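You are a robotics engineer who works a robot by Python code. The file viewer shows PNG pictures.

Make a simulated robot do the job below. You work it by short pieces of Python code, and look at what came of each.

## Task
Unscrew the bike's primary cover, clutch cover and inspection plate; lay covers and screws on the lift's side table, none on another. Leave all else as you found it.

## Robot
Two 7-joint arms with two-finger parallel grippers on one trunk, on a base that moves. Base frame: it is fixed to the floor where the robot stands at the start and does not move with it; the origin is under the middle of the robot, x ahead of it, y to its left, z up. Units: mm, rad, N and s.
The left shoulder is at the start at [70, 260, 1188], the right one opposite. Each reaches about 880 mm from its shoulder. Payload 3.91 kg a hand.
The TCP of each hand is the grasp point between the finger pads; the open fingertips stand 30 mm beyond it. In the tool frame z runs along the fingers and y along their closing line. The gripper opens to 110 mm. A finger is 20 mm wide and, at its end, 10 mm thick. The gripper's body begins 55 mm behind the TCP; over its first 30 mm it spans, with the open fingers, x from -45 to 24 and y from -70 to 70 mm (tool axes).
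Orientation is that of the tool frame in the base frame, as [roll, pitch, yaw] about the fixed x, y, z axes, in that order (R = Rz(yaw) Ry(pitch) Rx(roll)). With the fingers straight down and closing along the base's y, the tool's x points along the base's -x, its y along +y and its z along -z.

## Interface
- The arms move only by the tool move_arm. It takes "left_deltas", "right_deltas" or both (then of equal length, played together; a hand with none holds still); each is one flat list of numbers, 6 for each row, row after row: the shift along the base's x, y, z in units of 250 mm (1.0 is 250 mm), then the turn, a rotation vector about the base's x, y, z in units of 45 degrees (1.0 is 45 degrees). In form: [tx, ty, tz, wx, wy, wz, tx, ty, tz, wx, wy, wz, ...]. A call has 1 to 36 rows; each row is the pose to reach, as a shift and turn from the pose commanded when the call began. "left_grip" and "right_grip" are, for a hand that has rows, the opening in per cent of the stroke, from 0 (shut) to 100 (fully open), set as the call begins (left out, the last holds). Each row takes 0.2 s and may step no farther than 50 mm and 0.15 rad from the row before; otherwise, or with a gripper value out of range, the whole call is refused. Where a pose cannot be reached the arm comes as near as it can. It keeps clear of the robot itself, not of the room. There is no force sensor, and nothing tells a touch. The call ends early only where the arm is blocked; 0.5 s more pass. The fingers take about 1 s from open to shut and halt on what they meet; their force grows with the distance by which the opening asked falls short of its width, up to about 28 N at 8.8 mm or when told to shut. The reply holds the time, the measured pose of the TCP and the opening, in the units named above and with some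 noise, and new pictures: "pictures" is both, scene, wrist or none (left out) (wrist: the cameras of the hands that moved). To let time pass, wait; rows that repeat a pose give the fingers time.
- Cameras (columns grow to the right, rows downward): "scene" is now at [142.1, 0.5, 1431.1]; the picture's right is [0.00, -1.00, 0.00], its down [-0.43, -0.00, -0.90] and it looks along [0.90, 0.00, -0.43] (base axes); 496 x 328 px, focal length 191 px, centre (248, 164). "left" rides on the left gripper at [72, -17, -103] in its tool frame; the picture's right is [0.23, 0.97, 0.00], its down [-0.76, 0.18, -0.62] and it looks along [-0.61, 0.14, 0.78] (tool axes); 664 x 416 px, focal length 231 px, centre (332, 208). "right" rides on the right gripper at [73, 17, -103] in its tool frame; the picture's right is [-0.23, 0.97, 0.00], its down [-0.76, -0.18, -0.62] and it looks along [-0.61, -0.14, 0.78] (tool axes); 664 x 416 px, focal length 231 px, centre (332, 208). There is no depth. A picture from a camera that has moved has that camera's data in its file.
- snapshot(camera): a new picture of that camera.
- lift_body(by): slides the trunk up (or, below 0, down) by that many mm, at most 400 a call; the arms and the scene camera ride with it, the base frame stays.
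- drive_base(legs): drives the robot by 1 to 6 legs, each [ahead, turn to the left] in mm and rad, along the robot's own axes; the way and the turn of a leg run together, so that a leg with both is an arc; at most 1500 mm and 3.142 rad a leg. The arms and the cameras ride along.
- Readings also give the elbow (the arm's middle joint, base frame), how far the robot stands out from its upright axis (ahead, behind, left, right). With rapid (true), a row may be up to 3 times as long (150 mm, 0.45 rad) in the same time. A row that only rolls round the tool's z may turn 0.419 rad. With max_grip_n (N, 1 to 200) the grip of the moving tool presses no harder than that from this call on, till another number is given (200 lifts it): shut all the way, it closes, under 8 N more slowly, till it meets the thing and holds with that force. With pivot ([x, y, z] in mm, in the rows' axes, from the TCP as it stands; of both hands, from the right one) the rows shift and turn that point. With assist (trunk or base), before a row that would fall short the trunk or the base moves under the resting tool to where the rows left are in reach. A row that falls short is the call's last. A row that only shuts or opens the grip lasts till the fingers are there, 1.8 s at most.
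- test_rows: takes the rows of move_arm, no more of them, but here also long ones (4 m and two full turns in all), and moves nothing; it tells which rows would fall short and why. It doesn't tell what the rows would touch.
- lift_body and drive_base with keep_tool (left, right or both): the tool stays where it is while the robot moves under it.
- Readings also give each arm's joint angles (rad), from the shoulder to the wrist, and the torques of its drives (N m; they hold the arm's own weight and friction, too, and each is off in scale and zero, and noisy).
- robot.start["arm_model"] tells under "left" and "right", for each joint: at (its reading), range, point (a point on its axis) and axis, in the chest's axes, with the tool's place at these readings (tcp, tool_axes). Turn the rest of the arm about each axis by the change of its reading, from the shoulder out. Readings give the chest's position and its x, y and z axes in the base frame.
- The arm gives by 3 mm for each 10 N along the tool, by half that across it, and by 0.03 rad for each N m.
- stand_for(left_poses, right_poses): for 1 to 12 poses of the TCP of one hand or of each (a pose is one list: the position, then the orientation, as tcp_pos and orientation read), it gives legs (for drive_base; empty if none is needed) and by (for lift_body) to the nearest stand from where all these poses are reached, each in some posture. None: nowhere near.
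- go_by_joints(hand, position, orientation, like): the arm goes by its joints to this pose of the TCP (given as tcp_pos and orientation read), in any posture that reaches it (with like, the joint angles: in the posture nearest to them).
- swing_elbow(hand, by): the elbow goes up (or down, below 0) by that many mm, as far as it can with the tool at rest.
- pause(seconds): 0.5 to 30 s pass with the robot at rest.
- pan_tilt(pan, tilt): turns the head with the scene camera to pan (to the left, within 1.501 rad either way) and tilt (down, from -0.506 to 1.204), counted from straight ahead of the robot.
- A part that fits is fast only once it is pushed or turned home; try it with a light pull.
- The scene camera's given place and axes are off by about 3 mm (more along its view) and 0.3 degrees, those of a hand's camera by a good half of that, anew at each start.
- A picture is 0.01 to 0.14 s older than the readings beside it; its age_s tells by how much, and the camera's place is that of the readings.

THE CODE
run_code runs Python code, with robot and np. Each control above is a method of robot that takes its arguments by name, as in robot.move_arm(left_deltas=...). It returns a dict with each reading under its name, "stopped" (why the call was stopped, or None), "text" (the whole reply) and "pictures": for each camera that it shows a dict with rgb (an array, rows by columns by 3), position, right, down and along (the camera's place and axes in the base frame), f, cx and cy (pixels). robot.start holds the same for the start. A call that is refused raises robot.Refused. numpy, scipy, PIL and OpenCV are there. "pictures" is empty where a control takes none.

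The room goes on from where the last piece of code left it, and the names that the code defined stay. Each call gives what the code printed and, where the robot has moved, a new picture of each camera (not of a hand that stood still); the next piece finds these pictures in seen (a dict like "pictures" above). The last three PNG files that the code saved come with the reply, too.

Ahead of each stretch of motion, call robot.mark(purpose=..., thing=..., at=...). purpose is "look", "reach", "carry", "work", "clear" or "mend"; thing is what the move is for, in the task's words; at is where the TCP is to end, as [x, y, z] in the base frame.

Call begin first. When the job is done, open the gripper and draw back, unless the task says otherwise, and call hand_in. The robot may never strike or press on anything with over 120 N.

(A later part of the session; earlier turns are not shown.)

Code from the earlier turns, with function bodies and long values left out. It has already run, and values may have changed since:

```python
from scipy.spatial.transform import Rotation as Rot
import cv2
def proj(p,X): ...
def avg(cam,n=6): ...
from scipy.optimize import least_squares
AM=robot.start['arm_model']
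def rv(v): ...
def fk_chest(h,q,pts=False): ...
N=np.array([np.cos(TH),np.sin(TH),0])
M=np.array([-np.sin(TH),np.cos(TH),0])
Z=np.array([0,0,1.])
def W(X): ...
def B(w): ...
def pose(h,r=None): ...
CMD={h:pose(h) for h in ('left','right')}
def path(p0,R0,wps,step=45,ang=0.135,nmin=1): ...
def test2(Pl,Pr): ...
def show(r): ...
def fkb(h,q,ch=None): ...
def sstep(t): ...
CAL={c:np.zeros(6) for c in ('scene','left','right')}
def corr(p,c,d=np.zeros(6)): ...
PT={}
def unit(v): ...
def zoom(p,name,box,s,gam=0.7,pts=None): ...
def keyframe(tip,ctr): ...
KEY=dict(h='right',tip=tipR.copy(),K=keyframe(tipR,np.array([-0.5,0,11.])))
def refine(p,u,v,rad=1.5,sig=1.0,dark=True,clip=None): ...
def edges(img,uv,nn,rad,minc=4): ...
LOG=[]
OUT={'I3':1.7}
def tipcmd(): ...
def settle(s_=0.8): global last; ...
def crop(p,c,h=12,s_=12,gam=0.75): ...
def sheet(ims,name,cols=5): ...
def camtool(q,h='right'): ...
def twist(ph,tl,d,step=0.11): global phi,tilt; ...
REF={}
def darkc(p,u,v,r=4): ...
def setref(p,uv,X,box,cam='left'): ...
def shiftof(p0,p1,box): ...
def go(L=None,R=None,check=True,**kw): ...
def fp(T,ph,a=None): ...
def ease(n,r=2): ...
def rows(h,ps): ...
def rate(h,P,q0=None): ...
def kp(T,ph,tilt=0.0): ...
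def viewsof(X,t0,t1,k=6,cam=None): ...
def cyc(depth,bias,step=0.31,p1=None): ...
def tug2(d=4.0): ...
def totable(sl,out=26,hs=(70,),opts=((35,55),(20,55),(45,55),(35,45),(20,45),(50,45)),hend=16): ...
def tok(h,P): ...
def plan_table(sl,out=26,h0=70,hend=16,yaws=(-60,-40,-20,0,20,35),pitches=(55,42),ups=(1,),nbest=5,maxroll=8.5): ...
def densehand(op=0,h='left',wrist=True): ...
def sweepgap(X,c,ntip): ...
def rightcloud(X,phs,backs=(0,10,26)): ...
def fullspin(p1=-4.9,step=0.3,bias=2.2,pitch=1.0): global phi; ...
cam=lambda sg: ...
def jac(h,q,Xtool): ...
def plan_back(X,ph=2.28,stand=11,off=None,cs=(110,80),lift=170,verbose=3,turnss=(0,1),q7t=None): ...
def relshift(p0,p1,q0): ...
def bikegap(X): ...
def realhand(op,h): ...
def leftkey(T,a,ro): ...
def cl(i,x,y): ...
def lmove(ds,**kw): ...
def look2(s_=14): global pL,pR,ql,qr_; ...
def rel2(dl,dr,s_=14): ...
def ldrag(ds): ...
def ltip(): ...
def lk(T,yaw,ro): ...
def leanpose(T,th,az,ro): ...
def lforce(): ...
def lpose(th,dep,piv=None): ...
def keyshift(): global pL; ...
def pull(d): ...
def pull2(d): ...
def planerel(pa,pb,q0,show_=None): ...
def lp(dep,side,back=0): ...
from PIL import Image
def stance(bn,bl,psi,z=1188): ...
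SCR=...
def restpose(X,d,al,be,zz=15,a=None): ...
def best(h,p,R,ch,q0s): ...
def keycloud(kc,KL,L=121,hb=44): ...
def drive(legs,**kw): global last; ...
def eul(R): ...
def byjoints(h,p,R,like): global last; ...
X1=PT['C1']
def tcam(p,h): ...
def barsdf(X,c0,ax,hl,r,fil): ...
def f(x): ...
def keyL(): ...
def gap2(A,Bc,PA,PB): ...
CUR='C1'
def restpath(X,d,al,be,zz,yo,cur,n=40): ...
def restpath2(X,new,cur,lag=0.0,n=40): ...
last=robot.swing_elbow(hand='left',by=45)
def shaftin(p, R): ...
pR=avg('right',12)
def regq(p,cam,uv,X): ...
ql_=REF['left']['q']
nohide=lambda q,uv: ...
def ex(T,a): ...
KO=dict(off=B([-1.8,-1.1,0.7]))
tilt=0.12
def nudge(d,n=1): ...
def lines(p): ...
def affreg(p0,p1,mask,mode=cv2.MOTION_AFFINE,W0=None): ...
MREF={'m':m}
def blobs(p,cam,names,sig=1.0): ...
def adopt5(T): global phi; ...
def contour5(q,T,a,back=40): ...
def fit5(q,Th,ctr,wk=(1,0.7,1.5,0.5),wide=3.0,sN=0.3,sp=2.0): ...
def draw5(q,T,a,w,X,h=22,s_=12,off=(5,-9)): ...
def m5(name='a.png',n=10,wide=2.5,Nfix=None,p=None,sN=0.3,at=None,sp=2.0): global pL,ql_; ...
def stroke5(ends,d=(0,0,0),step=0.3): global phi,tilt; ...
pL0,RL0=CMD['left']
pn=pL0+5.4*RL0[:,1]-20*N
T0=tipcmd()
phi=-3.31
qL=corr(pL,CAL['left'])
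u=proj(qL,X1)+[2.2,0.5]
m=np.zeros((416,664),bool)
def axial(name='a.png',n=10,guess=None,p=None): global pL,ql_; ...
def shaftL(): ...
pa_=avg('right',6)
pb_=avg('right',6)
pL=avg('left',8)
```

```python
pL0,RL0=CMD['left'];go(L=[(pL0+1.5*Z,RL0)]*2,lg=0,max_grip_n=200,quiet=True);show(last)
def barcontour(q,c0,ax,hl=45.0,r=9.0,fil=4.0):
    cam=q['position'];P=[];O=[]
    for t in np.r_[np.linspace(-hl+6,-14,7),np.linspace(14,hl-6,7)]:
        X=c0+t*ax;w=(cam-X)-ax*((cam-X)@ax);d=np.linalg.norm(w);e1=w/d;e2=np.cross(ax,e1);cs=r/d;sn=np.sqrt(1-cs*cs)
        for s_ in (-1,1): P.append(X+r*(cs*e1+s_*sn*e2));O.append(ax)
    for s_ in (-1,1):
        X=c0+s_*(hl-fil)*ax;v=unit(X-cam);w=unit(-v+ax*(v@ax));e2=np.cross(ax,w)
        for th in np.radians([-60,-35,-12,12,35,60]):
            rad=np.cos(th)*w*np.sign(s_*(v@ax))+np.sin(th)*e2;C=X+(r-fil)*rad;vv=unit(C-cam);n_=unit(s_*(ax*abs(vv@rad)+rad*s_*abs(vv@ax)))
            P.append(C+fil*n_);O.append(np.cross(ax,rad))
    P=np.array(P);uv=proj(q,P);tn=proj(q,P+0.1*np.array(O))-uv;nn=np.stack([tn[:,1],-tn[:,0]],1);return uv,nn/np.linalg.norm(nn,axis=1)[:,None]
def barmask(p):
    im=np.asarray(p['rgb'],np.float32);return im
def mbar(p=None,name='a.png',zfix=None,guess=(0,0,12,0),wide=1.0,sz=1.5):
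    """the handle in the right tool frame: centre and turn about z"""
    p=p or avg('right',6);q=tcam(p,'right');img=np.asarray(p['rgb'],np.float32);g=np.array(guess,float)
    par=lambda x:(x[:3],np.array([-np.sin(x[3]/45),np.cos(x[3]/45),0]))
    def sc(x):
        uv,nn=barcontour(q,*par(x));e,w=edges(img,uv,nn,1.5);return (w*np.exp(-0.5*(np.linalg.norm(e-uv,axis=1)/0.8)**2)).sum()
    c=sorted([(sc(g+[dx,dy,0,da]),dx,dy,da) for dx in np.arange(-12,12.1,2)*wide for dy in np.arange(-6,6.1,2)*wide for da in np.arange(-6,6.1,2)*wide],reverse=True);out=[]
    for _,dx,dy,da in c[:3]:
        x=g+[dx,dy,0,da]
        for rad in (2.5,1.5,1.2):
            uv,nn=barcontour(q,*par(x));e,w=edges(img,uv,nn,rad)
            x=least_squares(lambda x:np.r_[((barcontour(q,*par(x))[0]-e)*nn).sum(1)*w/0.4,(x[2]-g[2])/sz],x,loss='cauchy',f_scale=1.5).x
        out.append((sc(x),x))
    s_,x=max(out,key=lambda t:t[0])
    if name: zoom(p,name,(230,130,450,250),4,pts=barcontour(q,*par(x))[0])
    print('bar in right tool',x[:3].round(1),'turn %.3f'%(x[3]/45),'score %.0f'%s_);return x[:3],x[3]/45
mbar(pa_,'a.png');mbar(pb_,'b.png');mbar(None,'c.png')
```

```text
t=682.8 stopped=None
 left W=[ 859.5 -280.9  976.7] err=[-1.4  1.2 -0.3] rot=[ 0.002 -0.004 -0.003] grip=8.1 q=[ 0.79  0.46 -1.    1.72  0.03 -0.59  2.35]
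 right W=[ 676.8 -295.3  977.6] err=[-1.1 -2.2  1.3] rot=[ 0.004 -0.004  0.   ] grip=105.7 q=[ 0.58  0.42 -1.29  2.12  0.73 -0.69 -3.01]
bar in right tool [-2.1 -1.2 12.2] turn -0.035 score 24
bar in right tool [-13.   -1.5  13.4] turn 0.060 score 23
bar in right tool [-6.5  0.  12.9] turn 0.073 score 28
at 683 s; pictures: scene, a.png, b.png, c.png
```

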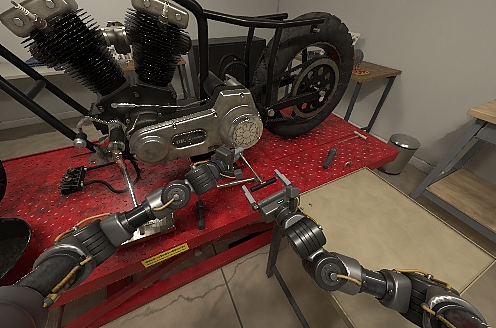

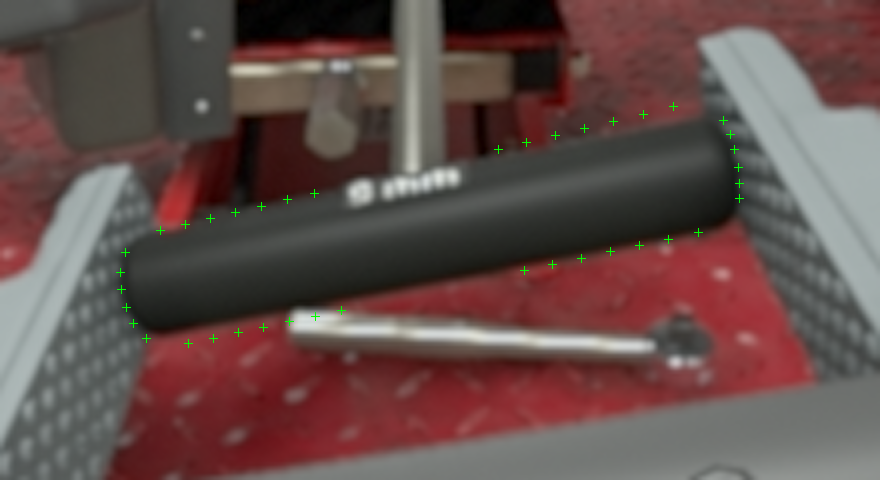

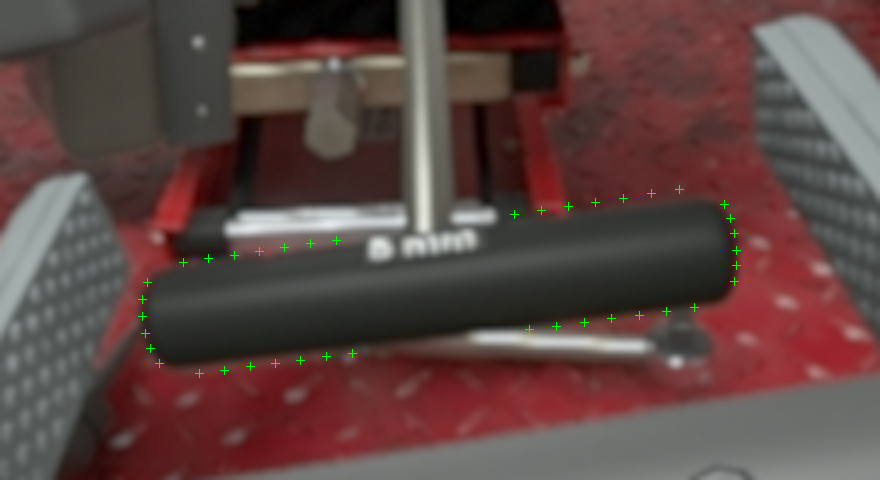

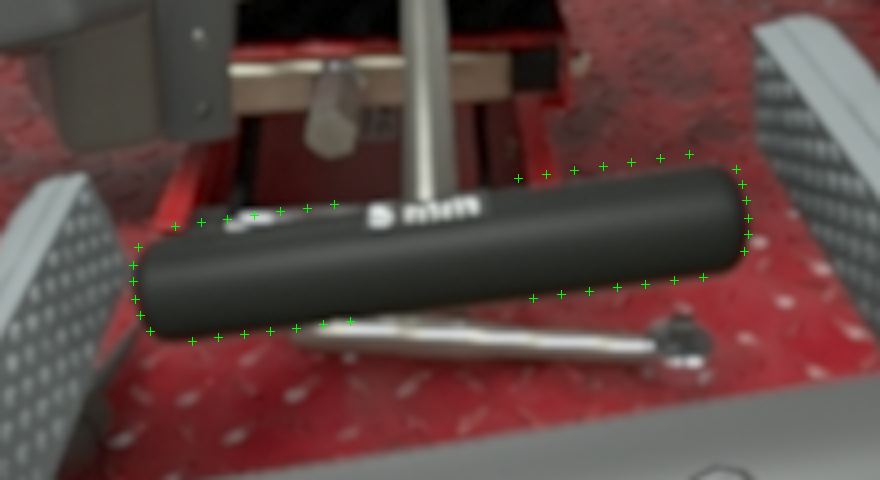

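```python
barcontour.__defaults__=(44.7,7.5,3.5)
c_,t_=mbar(pa_,None);c_,t_=mbar(None,'a.png',guess=(-5,0,12,3),wide=0.5)
def barworld(c_,t_):
    p,R=CMD['right'];Rb=R@rv(Z*t_);return p+R@c_,Rb
def handat(Hc,ph,z=12.0):
    p,R=fp(Hc+(30-z)*N,ph);return p,R
def phiof(R,near):
    x=R[:,0];a=np.arctan2(x@M,-x@Z);return a+2*np.pi*np.round((near-a)/(2*np.pi))
Hc,Rb=barworld(c_,t_);pb=phiof(Rb,phi);print(W(Hc-X1),pb,phiof(CMD['right'][1],phi))
for end in (pb+2*np.pi,pb+2*np.pi-0.05,pb+2*np.pi-0.1):
    p0,R0=CMD['right'];n=int(np.ceil((end-phi)/0.39))+1;pe=handat(Hc,end)[0]
    P=[(p0+(pe-p0)*min(1,4*t+0.3),fp(X1,phi+(end-phi)*t)[1]) for t in ease(n,1)];ok=tok('right',P);print(end,ok)
    if ok: break
```

```text
bar in right tool [-1.5 -1.1 10.4] turn -0.003 score 25
bar in right tool [-6.4  0.1 10.5] turn 0.071 score 29
[-232.895   -1.58    -6.227] -3.238890122222111 -3.31
3.044295184957475 False
2.9942951849574753 False
2.944295184957475 True
at 683 s; pictures: scene, a.png
```

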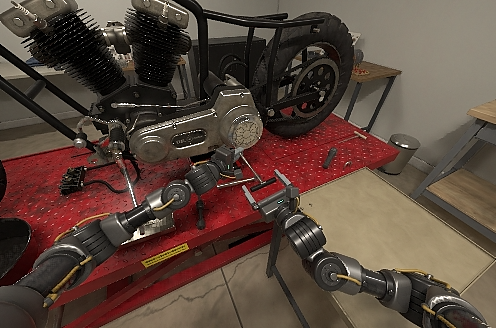

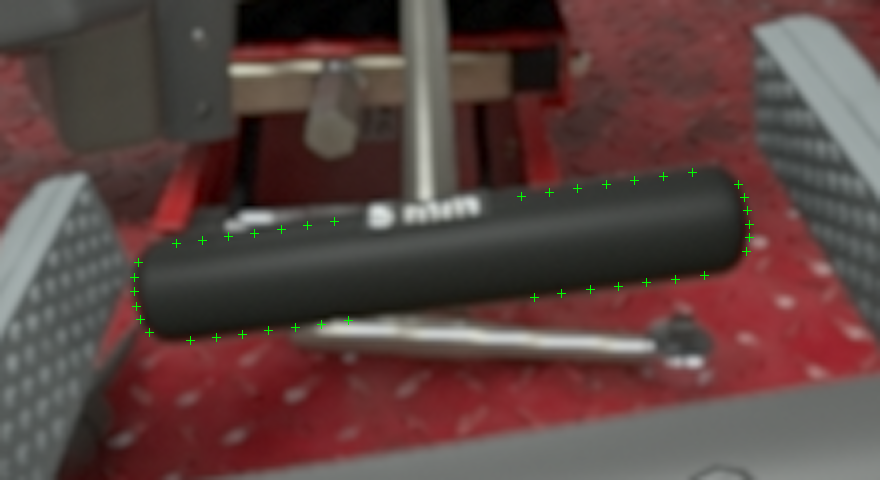

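```python
barcontour.__defaults__=(44.7,8.2,3.5)
Hc=Hc+0.7*Z
def wind(Hc,end,rg=100):
    global phi
    p0,R0=CMD['right'];n=int(np.ceil((end-phi)/0.39))+1;pe,Re=handat(Hc,end);ph0=phiof(R0,phi)
    dR=Rot.from_matrix(R0@fp(X1,ph0)[1].T).as_rotvec()
    P=[(p0+(pe-p0)*min(1,5*t+0.4),rv(dR*(1-min(1,3*t)))@fp(X1,ph0+(end-ph0)*t)[1]) for t in ease(n,1)]
    go(R=P,rg=rg,rapid=True,quiet=True);phi=end
wind(Hc,2.944);show(last);c_,t_=mbar(None,'a.png',guess=(0,0,12,4),wide=0.6)
```

```text
t=686.9 stopped=None
 left W=[ 860.1 -280.9  976.3] err=[-0.8  1.2 -0.7] rot=[ 0.    -0.003 -0.003] grip=8.1 q=[ 0.79  0.46 -1.    1.72  0.02 -0.59  2.36]
 right W=[ 675.3 -295.3  972.8] err=[-1.1 -1.2  2.2] rot=[-0.    -0.001  0.002] grip=109.6 q=[ 0.09  0.01 -0.48  2.12 -0.03 -0.62  3.01]
bar in right tool [ 1.4 -1.8 12.5] turn 0.115 score 34
at 687 s; pictures: scene, right, a.png
```

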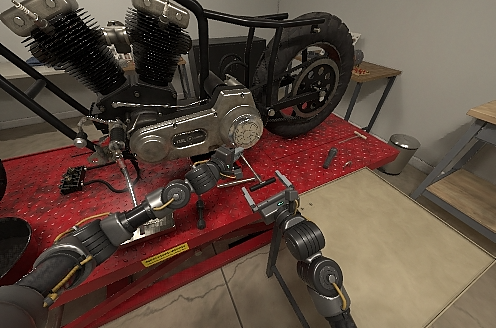

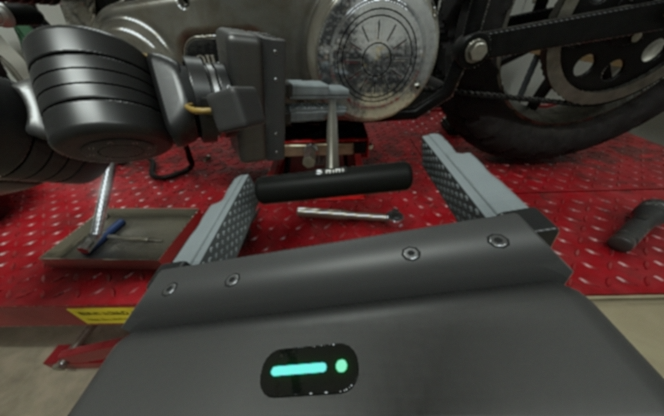

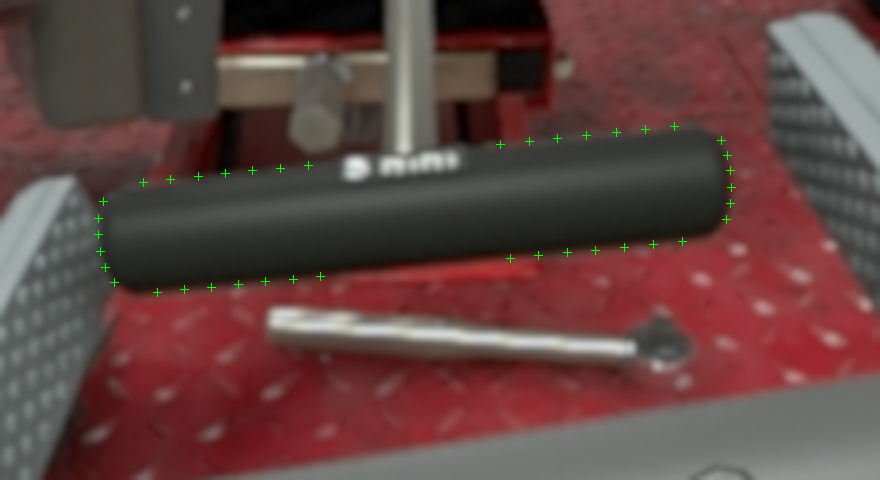

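```python
def takebar(c_,depth):
    go(R=[CMD['right']],rg=0,quiet=True)
    p,R=CMD['right'];p2,R2=pose('right');T=PT[CUR]+depth*N
    t1=R.T@(T-p);t2=R2.T@(T-p2);tt=0.5*(t1+t2);tt[2]=t1[2]
    KEY['ctr']=np.array([c_[0],-0.3,c_[2]]);KEY['tip']=tt;KEY['K']=keyframe(tt,KEY['ctr']);KO['off']=np.zeros(3)
    print('grip',last['right_gripper_width'],'tip in tool',t1.round(1),t2.round(1))
def turn5(ends,pre=1.2,lg=28,step=0.34,out=0.0,lift=None):
    global phi,tilt
    p0,R0=CMD['right'];T0=tipcmd();ph0=phiof(R0@KEY['K'],phi);Tg=PT[CUR]+((T0-PT[CUR])@N+pre)*N
    dR=Rot.from_matrix(R0@kp(T0,ph0)[1].T).as_rotvec()
    for end in ends:
        n=int(np.ceil((ph0-end)/step))+1;P=[(p0,R0)]
        for t in ease(n,1):
            u=min(1,t*6+0.3);R=rv(dR*(1-min(1,t*5)))@kp(T0,ph0+(end-ph0)*t)[1];P.append((T0+(Tg-T0)*u-out*t*N-R@KEY['tip'],R))
        if 'every row' in robot.test_rows(right_deltas=rows('right',P))['text']: break
    else: raise RuntimeError('reach')
    go(R=P,L=[CMD['left']] if lg is not None else None,lg=lg,rapid=True,quiet=True);phi=end;tilt=0.0;TURNS[CUR]=TURNS.get(CUR,0)+(ph0-end)/2/np.pi
TURNS={'C1':0.65}
takebar(c_,1.5);turn5([-3.42,-3.38,-3.32]);settle(0.5);print(phi,TURNS);show(last);axial(guess=0.5);mbar(None,'b.png',guess=(1,-1,12,4),wide=0.4)
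```

```text
grip 90.1 tip in tool [  5.7  -0.5 246.4] [  4.9  -0.7 246. ]
-3.42 {'C1': np.float64(1.6628655010999518)}
t=694.5 stopped=None
 left W=[ 860.3 -282.7  977.1] err=[-0.6 -0.6  0.1] rot=[ 0.002 -0.004 -0.003] grip=31.2 q=[ 0.8   0.47 -1.01  1.72  0.03 -0.59  2.37]
 right W=[ 676.1 -294.6  976.4] err=[-1.4 -1.5  1.3] rot=[-0.    -0.002  0.002] grip=90.0 q=[ 1.14  0.35 -2.12  2.09  1.46 -0.82 -3.02]
t 694.5 tip [ 0.96  0.08 -0.16] handle [-1.2 -0.7] score 44 errR [-1.4 -1.5  1.3] grips 31.2 90.0
bar in right tool [ 0.2 -1.1 12.5] turn 0.122 score 29
at 694 s; pictures: scene, right, left, a.png, b.png
```

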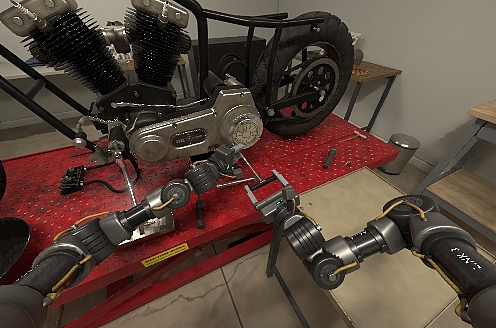

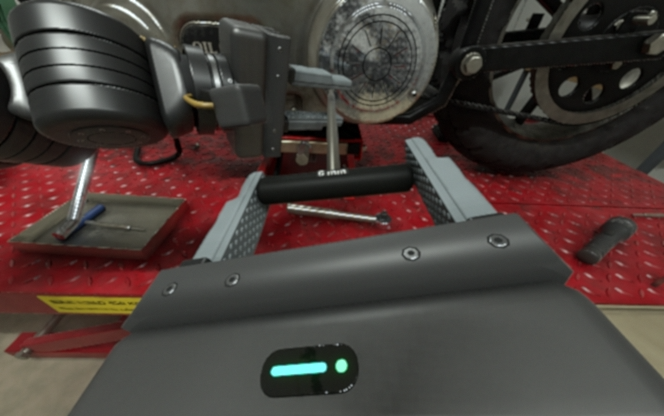

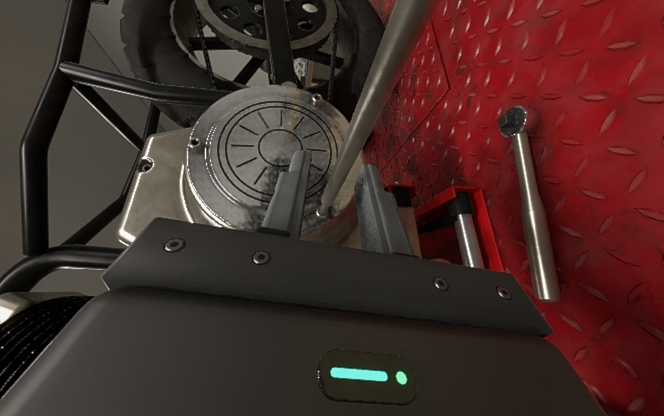

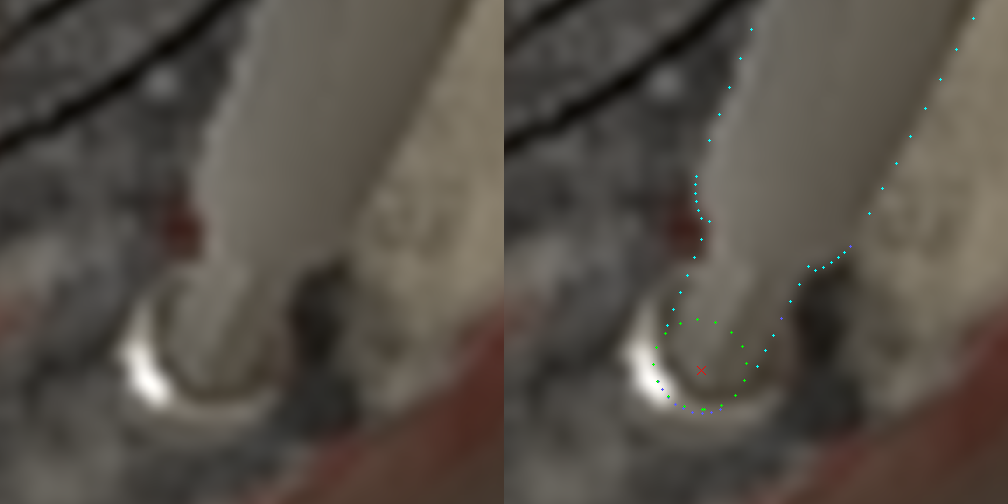

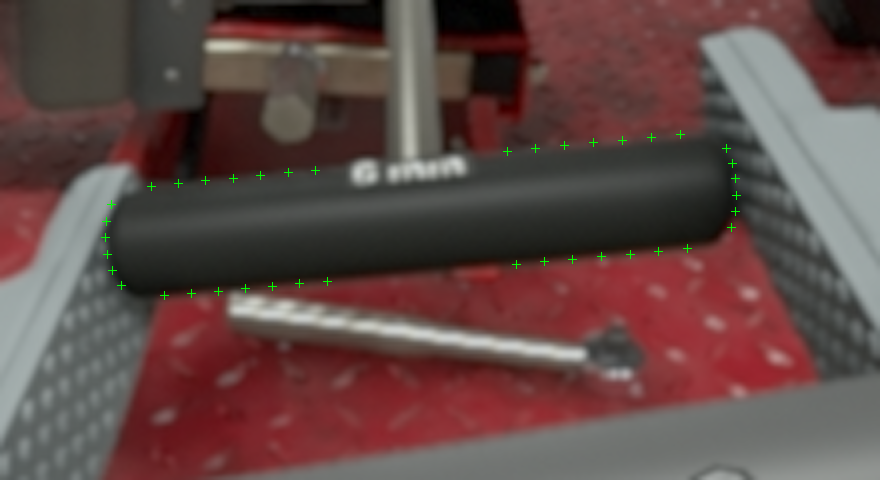

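```python
def window(X,st,q3s=(-0.3,-0.5,-0.8,-1.1,-1.4)):
    ch=stance(*st);p,R=fp(X-217*N,0.0);o=[];q=np.array([0.3,0.2,-0.8,2.1,0.3,-0.6,0.2]);lo,hi=np.array(AM['right']['range']).T;c,C=ch
    for q3 in q3s:
        def f(x):
            qq=np.r_[x[:2],q3,x[2:]];t,r=fk_chest('right',qq);return np.r_[(c+C@t-p)/100,Rot.from_matrix(C@r@R.T).as_rotvec()*2]
        S=least_squares(f,np.delete(q,2),bounds=(np.delete(lo,2),np.delete(hi,2)));qq=np.r_[S.x[:2],q3,S.x[2:]]
        if S.cost<1e-5: o.append((qq.round(2),W(fkb('right',qq,ch)[2][3]).round()))
    return o
for z in (1190,1100,1030):
    for k in ('C1','P1','P5'):
        print(z,k)
        for q,e in window(B(SCR[k]),(220.7,-16.5,-0.5,z)): print('    ',q,e)
```

```text
1190 C1
     [ 0.02 -0.15 -0.3   2.13 -0.24 -0.65  0.  ] [ 224. -238.  819.]
     [ 0.1   0.02 -0.5   2.13 -0.   -0.64  0.07] [ 218. -302.  816.]
     [ 0.25  0.22 -0.8   2.13  0.32 -0.65  0.15] [ 228. -388.  834.]
     [ 0.44  0.36 -1.1   2.13  0.6  -0.67  0.22] [ 254. -452.  867.]
     [ 0.64  0.42 -1.4   2.12  0.86 -0.69  0.28] [ 288. -495.  907.]
1190 P1
     [ 0.01 -0.38 -0.3   1.82 -0.18 -0.43 -0.29] [ 257. -163.  842.]
     [ 0.08 -0.22 -0.5   1.82  0.02 -0.43 -0.16] [ 253. -221.  827.]
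     [ 0.23 -0.01 -0.8   1.82  0.32 -0.45  0.02] [ 266. -306.  827.]
     [ 0.42  0.12 -1.1   1.8   0.58 -0.5   0.19] [ 294. -375.  850.]
     [ 0.62  0.2  -1.4   1.79  0.81 -0.57  0.34] [ 331. -424.  886.]
1190 P5
     [ 0.3  -0.31 -0.5   2.09  0.12 -0.93 -0.21] [ 337. -227.  859.]
     [ 0.5  -0.05 -0.8   2.09  0.41 -0.95 -0.02] [ 351. -337.  869.]
     [ 0.71  0.12 -1.1   2.08  0.66 -0.98  0.15] [ 375. -419.  913.]
     [ 0.94  0.22 -1.4   2.07  0.88 -1.02  0.3 ] [ 402. -471.  974.]
1100 C1
     [ 0.19 -0.21 -0.3   2.28 -0.28 -0.95  0.09] [ 285. -249.  744.]
     [ 0.27 -0.03 -0.5   2.28 -0.01 -0.95  0.11] [ 280. -316.  743.]
     [ 0.43  0.18 -0.8   2.28  0.35 -0.96  0.14] [ 288. -403.  767.]
     [ 0.62  0.32 -1.1   2.28  0.67 -0.96  0.17] [ 310. -468.  809.]
     [ 0.83  0.39 -1.4   2.27  0.96 -0.97  0.19] [ 339. -509.  859.]
1100 P1
     [ 0.16 -0.3  -0.5   1.99  0.07 -0.7  -0.22] [ 292. -208.  752.]
     [ 0.34 -0.06 -0.8   1.99  0.37 -0.72 -0.04] [ 307. -308.  753.]
     [ 0.55  0.1  -1.1   1.98  0.64 -0.76  0.12] [ 336. -388.  784.]
     [ 0.77  0.19 -1.4   1.96  0.88 -0.82  0.26] [ 371. -441.  832.]
1100 P5
     [ 0.72 -0.11 -0.8   2.13  0.55 -1.2  -0.08] [ 418. -347.  833.]
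     [ 0.97  0.12 -1.1   2.13  0.61 -1.24  0.31] [ 429. -448.  897.]
     [ 1.25  0.26 -1.4   2.13  0.57 -1.27  0.74] [ 436. -510.  987.]
1030 C1
     [ 0.4  -0.2  -0.3   2.34 -0.4  -1.19  0.32] [ 348. -287.  702.]
     [ 0.47 -0.04 -0.5   2.34 -0.09 -1.19  0.27] [ 342. -347.  705.]
     [ 0.62  0.16 -0.8   2.34  0.35 -1.19  0.2 ] [ 346. -424.  735.]
     [ 0.81  0.28 -1.1   2.34  0.75 -1.19  0.15] [ 363. -480.  783.]
     [ 1.01  0.34 -1.4   2.34  1.1  -1.18  0.1 ] [ 386. -514.  841.]
1030 P1
     [ 0.26 -0.39 -0.5   2.08  0.15 -0.9  -0.32] [ 334. -195.  705.]
     [ 0.46 -0.12 -0.8   2.07  0.46 -0.93 -0.12] [ 352. -309.  706.]
     [ 0.69  0.06 -1.1   2.06  0.72 -0.97  0.06] [ 380. -396.  746.]
     [ 0.92  0.16 -1.4   2.05  0.94 -1.02  0.22] [ 410. -451.  806.]
1030 P5
at 694 s; pictures: none, as the robot has not moved
```

```python
OUT['C1']=1.7
def hop(Xn,LN,ph1=2.75,tl1=0.12,stand=12,back=26,via=None,pull=(3,8,15),aim=(0.5,0),lcur=None,nmin=0,cw=0.05):
    """both hands from the present screw to the next; the left keeps straddling the shaft"""
    p0,R0=CMD['right'];T0=tipcmd();ph0=phiof(R0@KEY['K'],phi);pl0,Rl0=CMD['left']
    PR=[kp(T0-d*N,ph0+cw*min(1,(i+1)/2),tilt) for i,d in enumerate(pull)];PL=[(pl0,Rl0)]*len(pull)
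    Ta=T0-pull[-1]*N if pull else T0;Tb=Xn+B([-stand,*aim]);nb=min(Ta@N,Tb@N)-(back-stand) if via is None else via
    c0=Ta+N*(nb-Ta@N)*1.33;c1=Tb+N*(nb-Tb@N)*1.33
    pl1,Rl1=restpose(Xn,LN[0],LN[1],LN[2],zz=LN[3]);pl1=pl1-LN[4]*Rl1[:,1];w=Rot.from_matrix(Rl1@Rl0.T).as_rotvec()
    S0=pl0+12*Rl0[:,2];S1=pl1+12*Rl1[:,2]
    L_=np.linalg.norm(Tb-c1)+np.linalg.norm(c1-c0)+np.linalg.norm(c0-Ta)
    n=max(nmin,int(np.ceil(max(abs(ph1-ph0)/0.38,L_/35,np.linalg.norm(w)/0.15)))+1)
    for t in ease(n,1):
        T=(1-t)**3*Ta+3*t*(1-t)**2*c0+3*t*t*(1-t)*c1+t**3*Tb;e_=sstep(t)
        PR.append(kp(T,ph0+cw+(ph1-ph0-cw)*t,tilt+(tl1-tilt)*e_))
        Rl=rv(w*e_)@Rl0;S=T+(S0-Ta)*(1-e_)+(S1-Tb)*e_;PL.append((S-12*Rl[:,2],Rl))
    return PL,PR
def hopcheck(PL,PR,op=40):
    HL=realhand(op,'left');KR=np.array([KEY['ctr']+(KEY['tip']-KEY['ctr'])*t for t in np.linspace(0,1,60)])
    print(test2(PL,PR)[:200]);print('R',rate('right',PR));print('L',rate('left',PL))
    print('left-bike',[round(bikegap(W(p+HL@R.T)).min()) for p,R in PL]);print('tip-bike',[round(bikegap(W(p+KR[-1:]@R.T)).min()) for p,R in PR])
    print('left-shaft',gap2(densehand(op,'left'),KR,PL,PR),'hands',min(gap2(HL,realhand(90,'right'),PL,PR)))
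LN=(34,58,10,12,3)
PL,PR=hop(PT['C2'],LN);hopcheck(PL,PR)
```

```text
right hand would fall short: row 21 (row 21: joint 5, 7 at its end (1 is at the shoulder); short by 2.0 mm and 0.785 rad; another posture of the arm reaches the last pose; with assist the robot looks 
R {'n': 21, 'err': np.float64(6.0), 'marg': np.float64(0.0), 'travel': np.float64(10.1), 'maxstep': np.float64(1.28), 'q': array([ 0.42, -0.39,  0.78,  1.92, -1.47, -0.62,  3.  ])}
L {'n': 21, 'err': np.float64(0.0), 'marg': np.float64(0.57), 'travel': np.float64(0.6), 'maxstep': np.float64(0.04), 'q': array([ 0.94,  0.17, -1.04,  1.29,  0.04, -0.49,  2.33])}
left-bike [30, 30, 30, 31, 34, 36, 37, 37, 37, 36, 35, 34, 32, 30, 27, 24, 21, 18, 15, 11, 9]
tip-bike [0, 0, 6, 8, 11, 13, 15, 17, 18, 19, 20, 20, 20, 19, 18, 17, 15, 13, 10, 7, 5]
left-shaft [21, 21, 21, 21, 21, 22, 22, 22, 22, 22, 21, 21, 21, 21, 20, 20, 20, 20, 20, 20, 20] hands 27
at 694 s; pictures: scene
```

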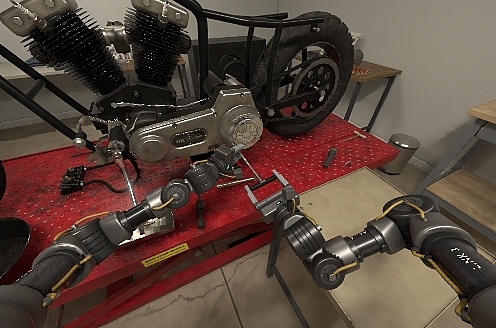

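```python
for ph1 in (2.4,2.2,2.0,1.8,1.6):
    PL,PR=hop(PT['C2'],LN,ph1=ph1);a=rate('right',PR);print(ph1,a)
    if a['q'][6]<2.95 and a['err']<1: break
hopcheck(PL,PR)
```

```text
2.4 {'n': 20, 'err': np.float64(1.8), 'marg': np.float64(0.0), 'travel': np.float64(8.7), 'maxstep': np.float64(1.25), 'q': array([ 0.23,  0.28, -0.11,  2.01, -0.59, -0.4 ,  3.  ])}
2.2 {'n': 19, 'err': np.float64(1.8), 'marg': np.float64(0.0), 'travel': np.float64(7.6), 'maxstep': np.float64(0.99), 'q': array([ 0.47,  0.71, -0.79,  2.02,  0.05, -0.36,  3.  ])}
2.0 {'n': 19, 'err': np.float64(1.8), 'marg': np.float64(0.0), 'travel': np.float64(6.3), 'maxstep': np.float64(0.43), 'q': array([ 1.12,  0.84, -1.83,  2.  ,  0.69, -0.41,  3.  ])}
1.8 {'n': 18, 'err': np.float64(1.8), 'marg': np.float64(0.0), 'travel': np.float64(6.0), 'maxstep': np.float64(0.45), 'q': array([ 1.19,  0.82, -1.96,  2.  ,  0.77, -0.43,  2.82])}
1.6 {'n': 18, 'err': np.float64(1.8), 'marg': np.float64(0.0), 'travel': np.float64(5.8), 'maxstep': np.float64(0.43), 'q': array([ 1.2 ,  0.82, -1.97,  2.  ,  0.78, -0.42,  2.62])}
every row is in reach
R {'n': 18, 'err': np.float64(1.8), 'marg': np.float64(0.0), 'travel': np.float64(5.8), 'maxstep': np.float64(0.43), 'q': array([ 1.2 ,  0.82, -1.97,  2.  ,  0.78, -0.42,  2.62])}
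L {'n': 18, 'err': np.float64(0.0), 'marg': np.float64(0.57), 'travel': np.float64(0.6), 'maxstep': np.float64(0.05), 'q': array([ 0.94,  0.17, -1.05,  1.29,  0.04, -0.49,  2.33])}
left-bike [30, 30, 30, 32, 34, 36, 37, 37, 36, 35, 33, 30, 27, 23, 20, 16, 11, 9]
tip-bike [0, 0, 6, 8, 11, 14, 17, 18, 19, 20, 20, 19, 18, 16, 14, 11, 7, 5]
left-shaft [21, 21, 21, 21, 21, 22, 22, 22, 22, 21, 21, 21, 20, 20, 20, 20, 20, 20] hands 27
at 694 s; pictures: scene
```

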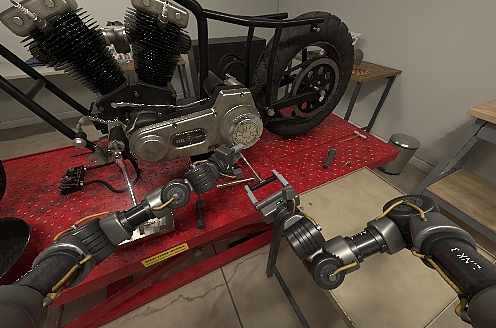

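```python
def arrive(k,PL,PR,ph1,tl=0.12,lg=36):
    global CUR,phi,tilt,pL,pR,qL
    robot.mark(purpose='reach',thing=('clutch' if k[0]=='C' else 'primary')+' cover screw, with the 5 mm key',at=[float(x) for x in kp(PT[k],ph1)[0]])
    go(L=PL,R=PR,lg=lg,rapid=True,quiet=True);CUR=k;phi=ph1;tilt=tl;settle(0.5);show(last)
    pL=avg('left',14);qL=corr(pL,CAL['left']);u=proj(qL,PT[k]);print('predicted',u.round(1))
    zoom(pL,'a.png',(int(u[0])-25,int(u[1])-45,int(u[0])+35,int(u[1])+20),14,pts=[u,proj(qL,tipcmd())])
PL,PR=hop(PT['C2'],LN,ph1=1.85);arrive('C2',PL,PR,1.85)
```

```text
t=699.2 stopped=None
 left W=[ 881.1 -398.4  980.4] err=[-0.1  0.9  0.1] rot=[ 0.002 -0.004 -0.003] grip=39.1 q=[ 0.94  0.17 -1.04  1.29  0.04 -0.48  2.32]
 right W=[ 664.1 -441.3  977.5] err=[-0.9 -2.2  2. ] rot=[-0.002  0.002  0.   ] grip=90.0 q=[ 0.97  0.86 -1.6   2.01  0.56 -0.39  2.81]
predicted [331.5 208.7]
at 699 s; pictures: scene, right, left, a.png
```

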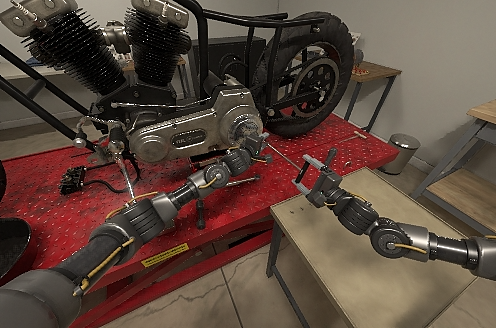

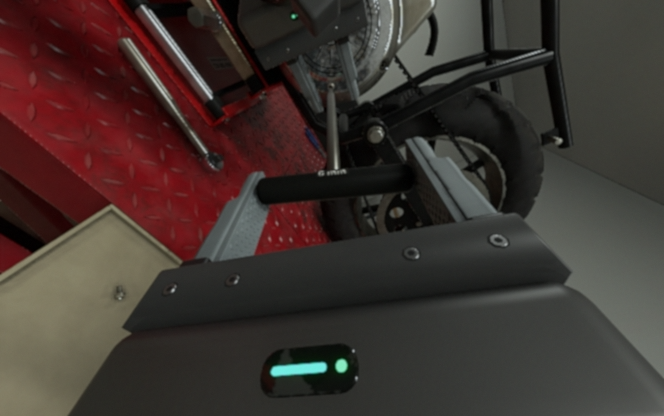

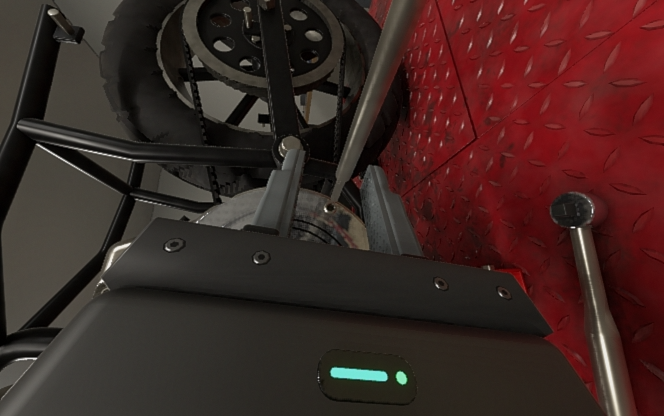

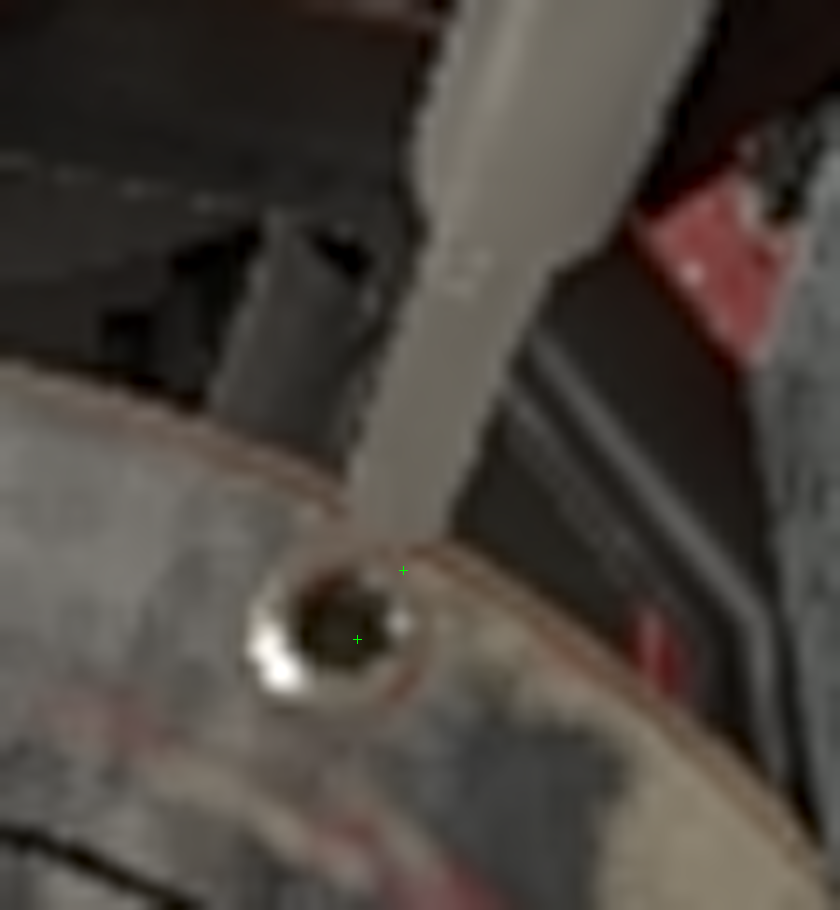

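```python
def newref(uv=None,box=(-30,-14,30,28),rad=3.5,extra=None):
    X=PT[CUR];u=proj(qL,X)
    c=darkc(pL,*refine(pL,*(u if uv is None else uv),rad=rad if uv is None else 1.0,sig=2.0),r=6);print('socket',c.round(2))
    setref(pL,c,X,(225,90,282,190));q=REF['left']['q']
    m=np.zeros((416,664),np.uint8);x,y=int(c[0]),int(c[1]);m[y+box[1]:y+box[3],x+box[0]:x+box[2]]=1
    if extra is not None:
        for b in extra: m[b[1]:b[3],b[0]:b[2]]=1
    a=proj(q,X);b=proj(q,X-60*N-5*M);cv2.line(m,tuple(int(v) for v in a),tuple(int(v) for v in b),0,22)
    bar=np.array([[150,212],[470,258],[470,416],[150,416]],np.int32);cv2.fillPoly(m,[bar],0)
    MREF['m']=m>0;MREF['c']=c
    im=crop(pL,c,10,22);f=lambda v:tuple(int(round(k)) for k in (v-c+10)*22)
    for r_ in (2.7,5.0):
        for v in proj(q,np.array([X+r_*(np.cos(t)*M+np.sin(t)*Z) for t in np.arange(0,6.28,0.39)])): cv2.circle(im,f(v),1,(0,255,0),-1)
    Image.fromarray(im).save('b.png')
newref();KO['off']=np.zeros(3);e=m5(p=pL,wide=6,sp=5)
```

```text
socket [330.29 207.56]
ref shift [-1.2 -1.1]
t 699.2 phi 1.85 tip [-12.2   -2.96  -1.  ] cmd [-12.    0.5   0. ] axis [ 0.072 -0.035] score 45 err [-0.9 -2.2  2. ] scale 0.00 tq [13.28, 3.62, 5.96, 3.57, 2.99, 0.61, 0.26]
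at 699 s; pictures: b.png, a.png
```

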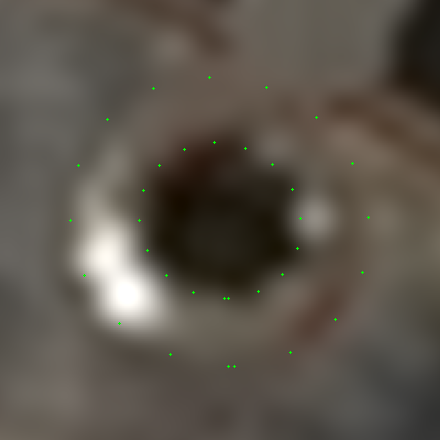

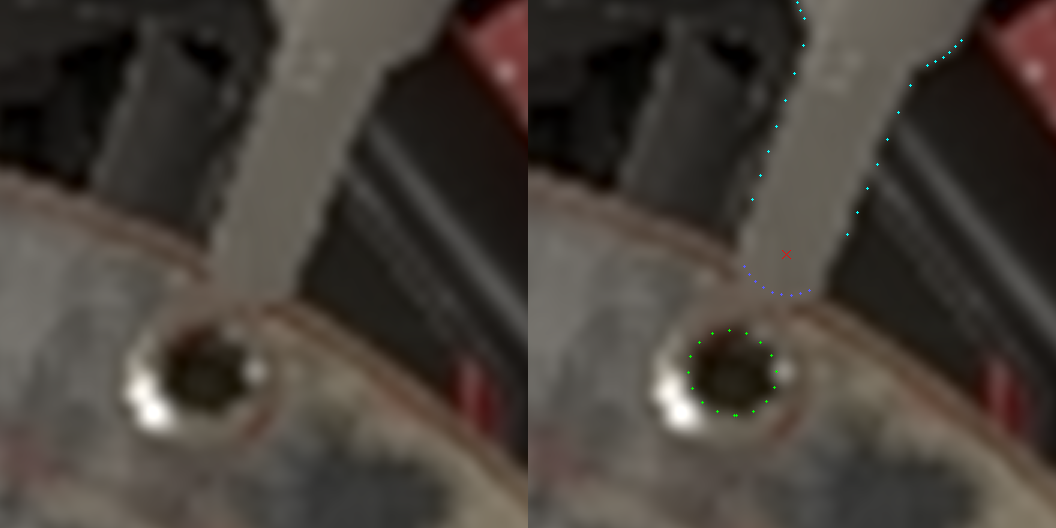

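```python
def fit5(q,Th,ctr,wk=(1,0.7,1.5,0.5),wide=3.0,sN=0.3,sp=2.0):
    img=np.asarray(q['rgb'],np.float32);wk=np.array(wk);v=q['position']-Th;Uu=unit(v-N*(v@N));Cc=np.cross(N,Uu)
    def sc(T,a):
        uv,nn,K=contour5(q,T,a);e,w=edges(img,uv,nn,1.0);return (w*wk[K]*np.exp(-0.5*(np.linalg.norm(e-uv,axis=1)/0.4)**2)).sum()
    par=lambda x:(Th+B(x[:3]),unit(Th+B(x[:3])-ctr-x[3]*Uu-x[4]*Cc))
    c=sorted([(sc(*par(np.r_[0,dx,dy,0,0]))-(dx*dx+dy*dy)/sp**2,dx,dy) for dx in np.arange(-wide,wide+.1,0.5) for dy in np.arange(-wide,wide+.1,0.5)],reverse=True);out=[]
    for _,dx,dy in c[:4]:
        x=np.r_[0,dx,dy,0,0,0]
        for rad in (1.1,0.9):
            uv,nn,K=contour5(q,*par(x));e,w=edges(img,uv,nn,rad);w=w*wk[K]
            cen=proj(q,par(x)[0]-np.linspace(0,75,151)[:,None]*par(x)[1]);near=cen[np.argmin(np.linalg.norm(uv[:,None]-cen[None],axis=2),1)];sg=np.sign(((uv-near)*nn).sum(1))
            x=least_squares(lambda x:np.r_[(((contour5(q,*par(x))[0]-e)*nn).sum(1)+sg*x[5])*w/0.3,x[0]/sN,x[3]/0.1,x[4]/2.0,x[1:3]/sp,x[5]/0.2],x,loss='cauchy',f_scale=1.5).x
        out.append((sc(*par(x))-(x[1]**2+x[2]**2)/sp**2,x,w))
    s_,x,w=max(out,key=lambda t:t[0]);return (*par(x),w,s_)
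e=m5(p=pL,wide=6,sp=5,name='b.png')
def aimat(tg,n=2):
    """adopt the last measured tip and move it to tg (W offsets from the screw)"""
    adopt5(LOG[-1]['T']);p0,R0=CMD['right'];pe,Re=kp(PT[CUR]+B(tg),phi,tilt)
    go(R=path(p0,R0,[(pe,Re)],nmin=n),quiet=True);settle(0.5)
aimat([-2.2,0.5,0.2]);e=m5()
```

```text
t 699.2 phi 1.85 tip [-12.08  -1.95  -0.58] cmd [-12.    0.5   0. ] axis [ 0.117 -0.016] score 40 err [-0.9 -2.2  2. ] scale 0.00 tq [13.28, 3.62, 5.96, 3.57, 2.99, 0.61, 0.26]
tip in tool [  2.8  -0.5 246.1]
t 700.5 phi 1.85 tip [-2.24 -0.64 -0.6 ] cmd [-2.2  0.5  0.2] axis [ 0.119 -0.011] score 39 err [-0.3 -1.7  1.9] scale 0.05 tq [13.09, 2.65, 6.15, 3.34, 3.09, 0.58, 0.27]
at 700 s; pictures: scene, right, b.png, a.png
```

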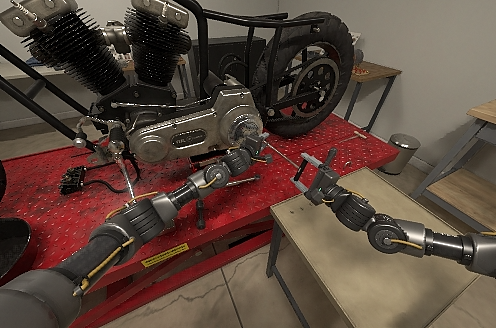

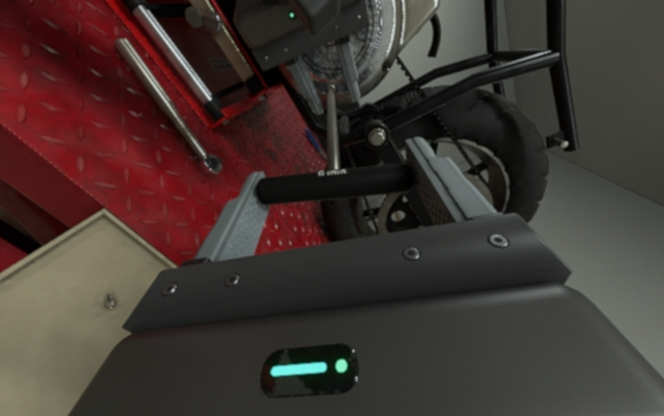

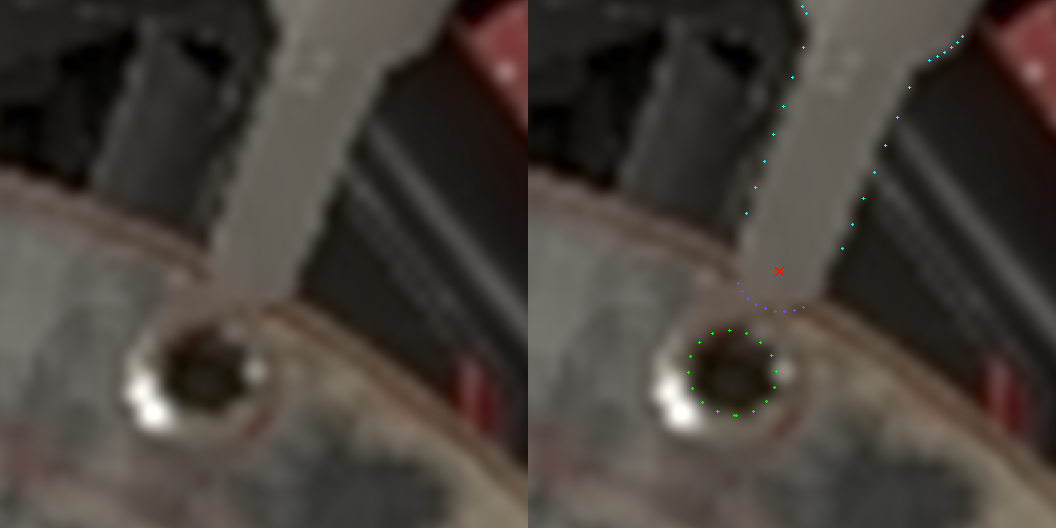

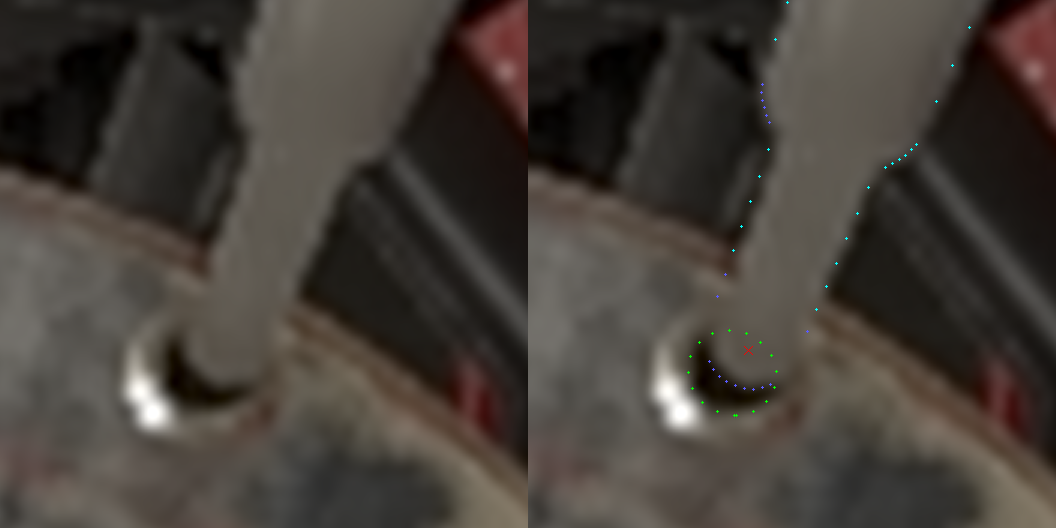

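```python
KO['off']=LOG[-1]['T']-tipcmd();nudge([1.0,1.2,0.95]);e=m5()
```

```text
t 701.6 phi 1.85 tip [-1.29  0.16  0.89] cmd [-1.2  1.7  1.2] axis [ 0.118 -0.009] score 39 err [-1.1 -1.6  0.8] scale 0.12 tq [13.63, 2.35, 6.54, 3.62, 3.07, 0.66, 0.25]
at 702 s; pictures: scene, a.png
```

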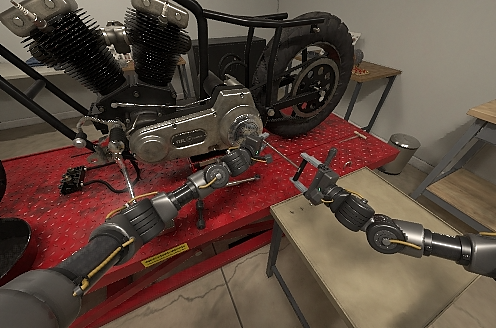

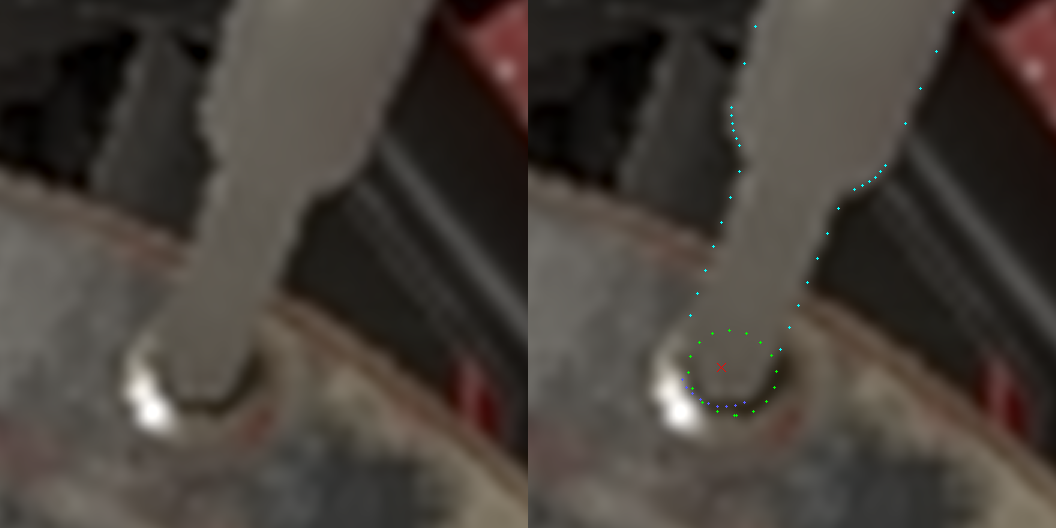

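```python
KO['off']=LOG[-1]['T']-tipcmd();nudge([0.3,0.3,-0.6]);e=m5()
```

```text
t 702.5 phi 1.85 tip [-1.04 -0.11  0.91] cmd [-0.9  2.   0.6] axis [ 0.117 -0.008] score 39 err [-1.4 -1.8  1.1] scale -0.14 tq [13.82, 2.24, 6.46, 3.25, 2.96, 0.68, 0.28]
at 703 s; pictures: scene, a.png
```

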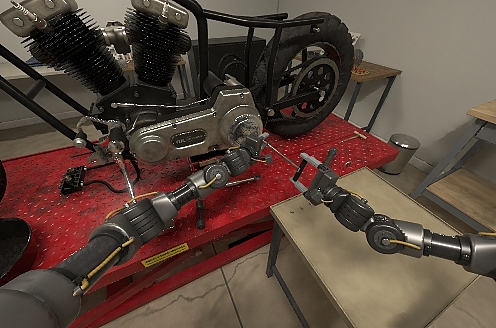

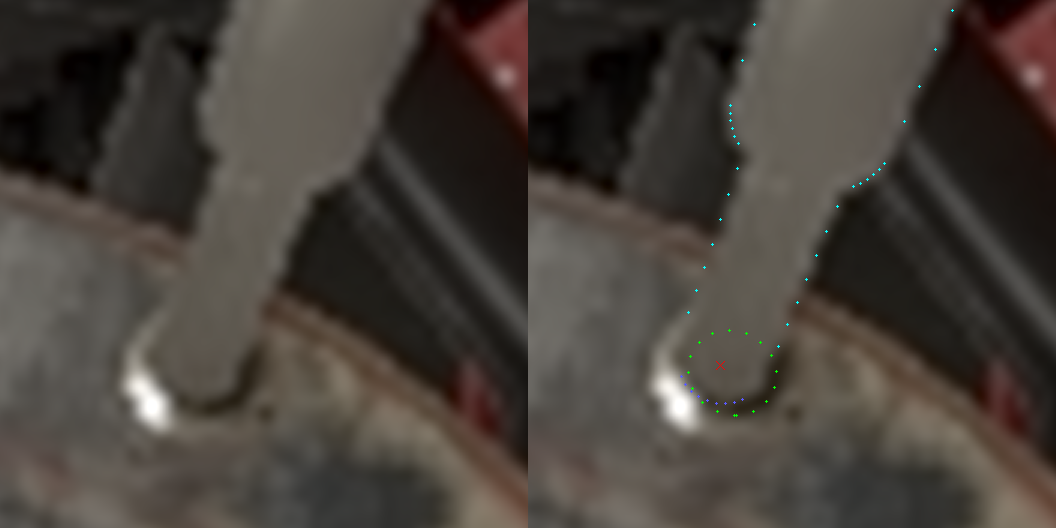

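```python
robot.mark(purpose='work',thing='clutch cover screw',at=[float(x) for x in kp(PT[CUR],1.0)[0]])
twist(phi-0.3,0.12,B([0.2,0.5,-0.8]));settle(0.5);e=m5(at=[0,0,0.5])
```

```text
t 704.1 phi 1.55 tip [-0.03 -0.14  0.48] cmd [-0.7  2.5 -0.2] axis [ 0.116 -0.01 ] score 39 err [-1.3 -1.   1.8] scale -0.41 tq [13.92, 2.07, 6.3, 3.08, 2.92, 0.51, 0.27]
at 704 s; pictures: scene, right, a.png
```

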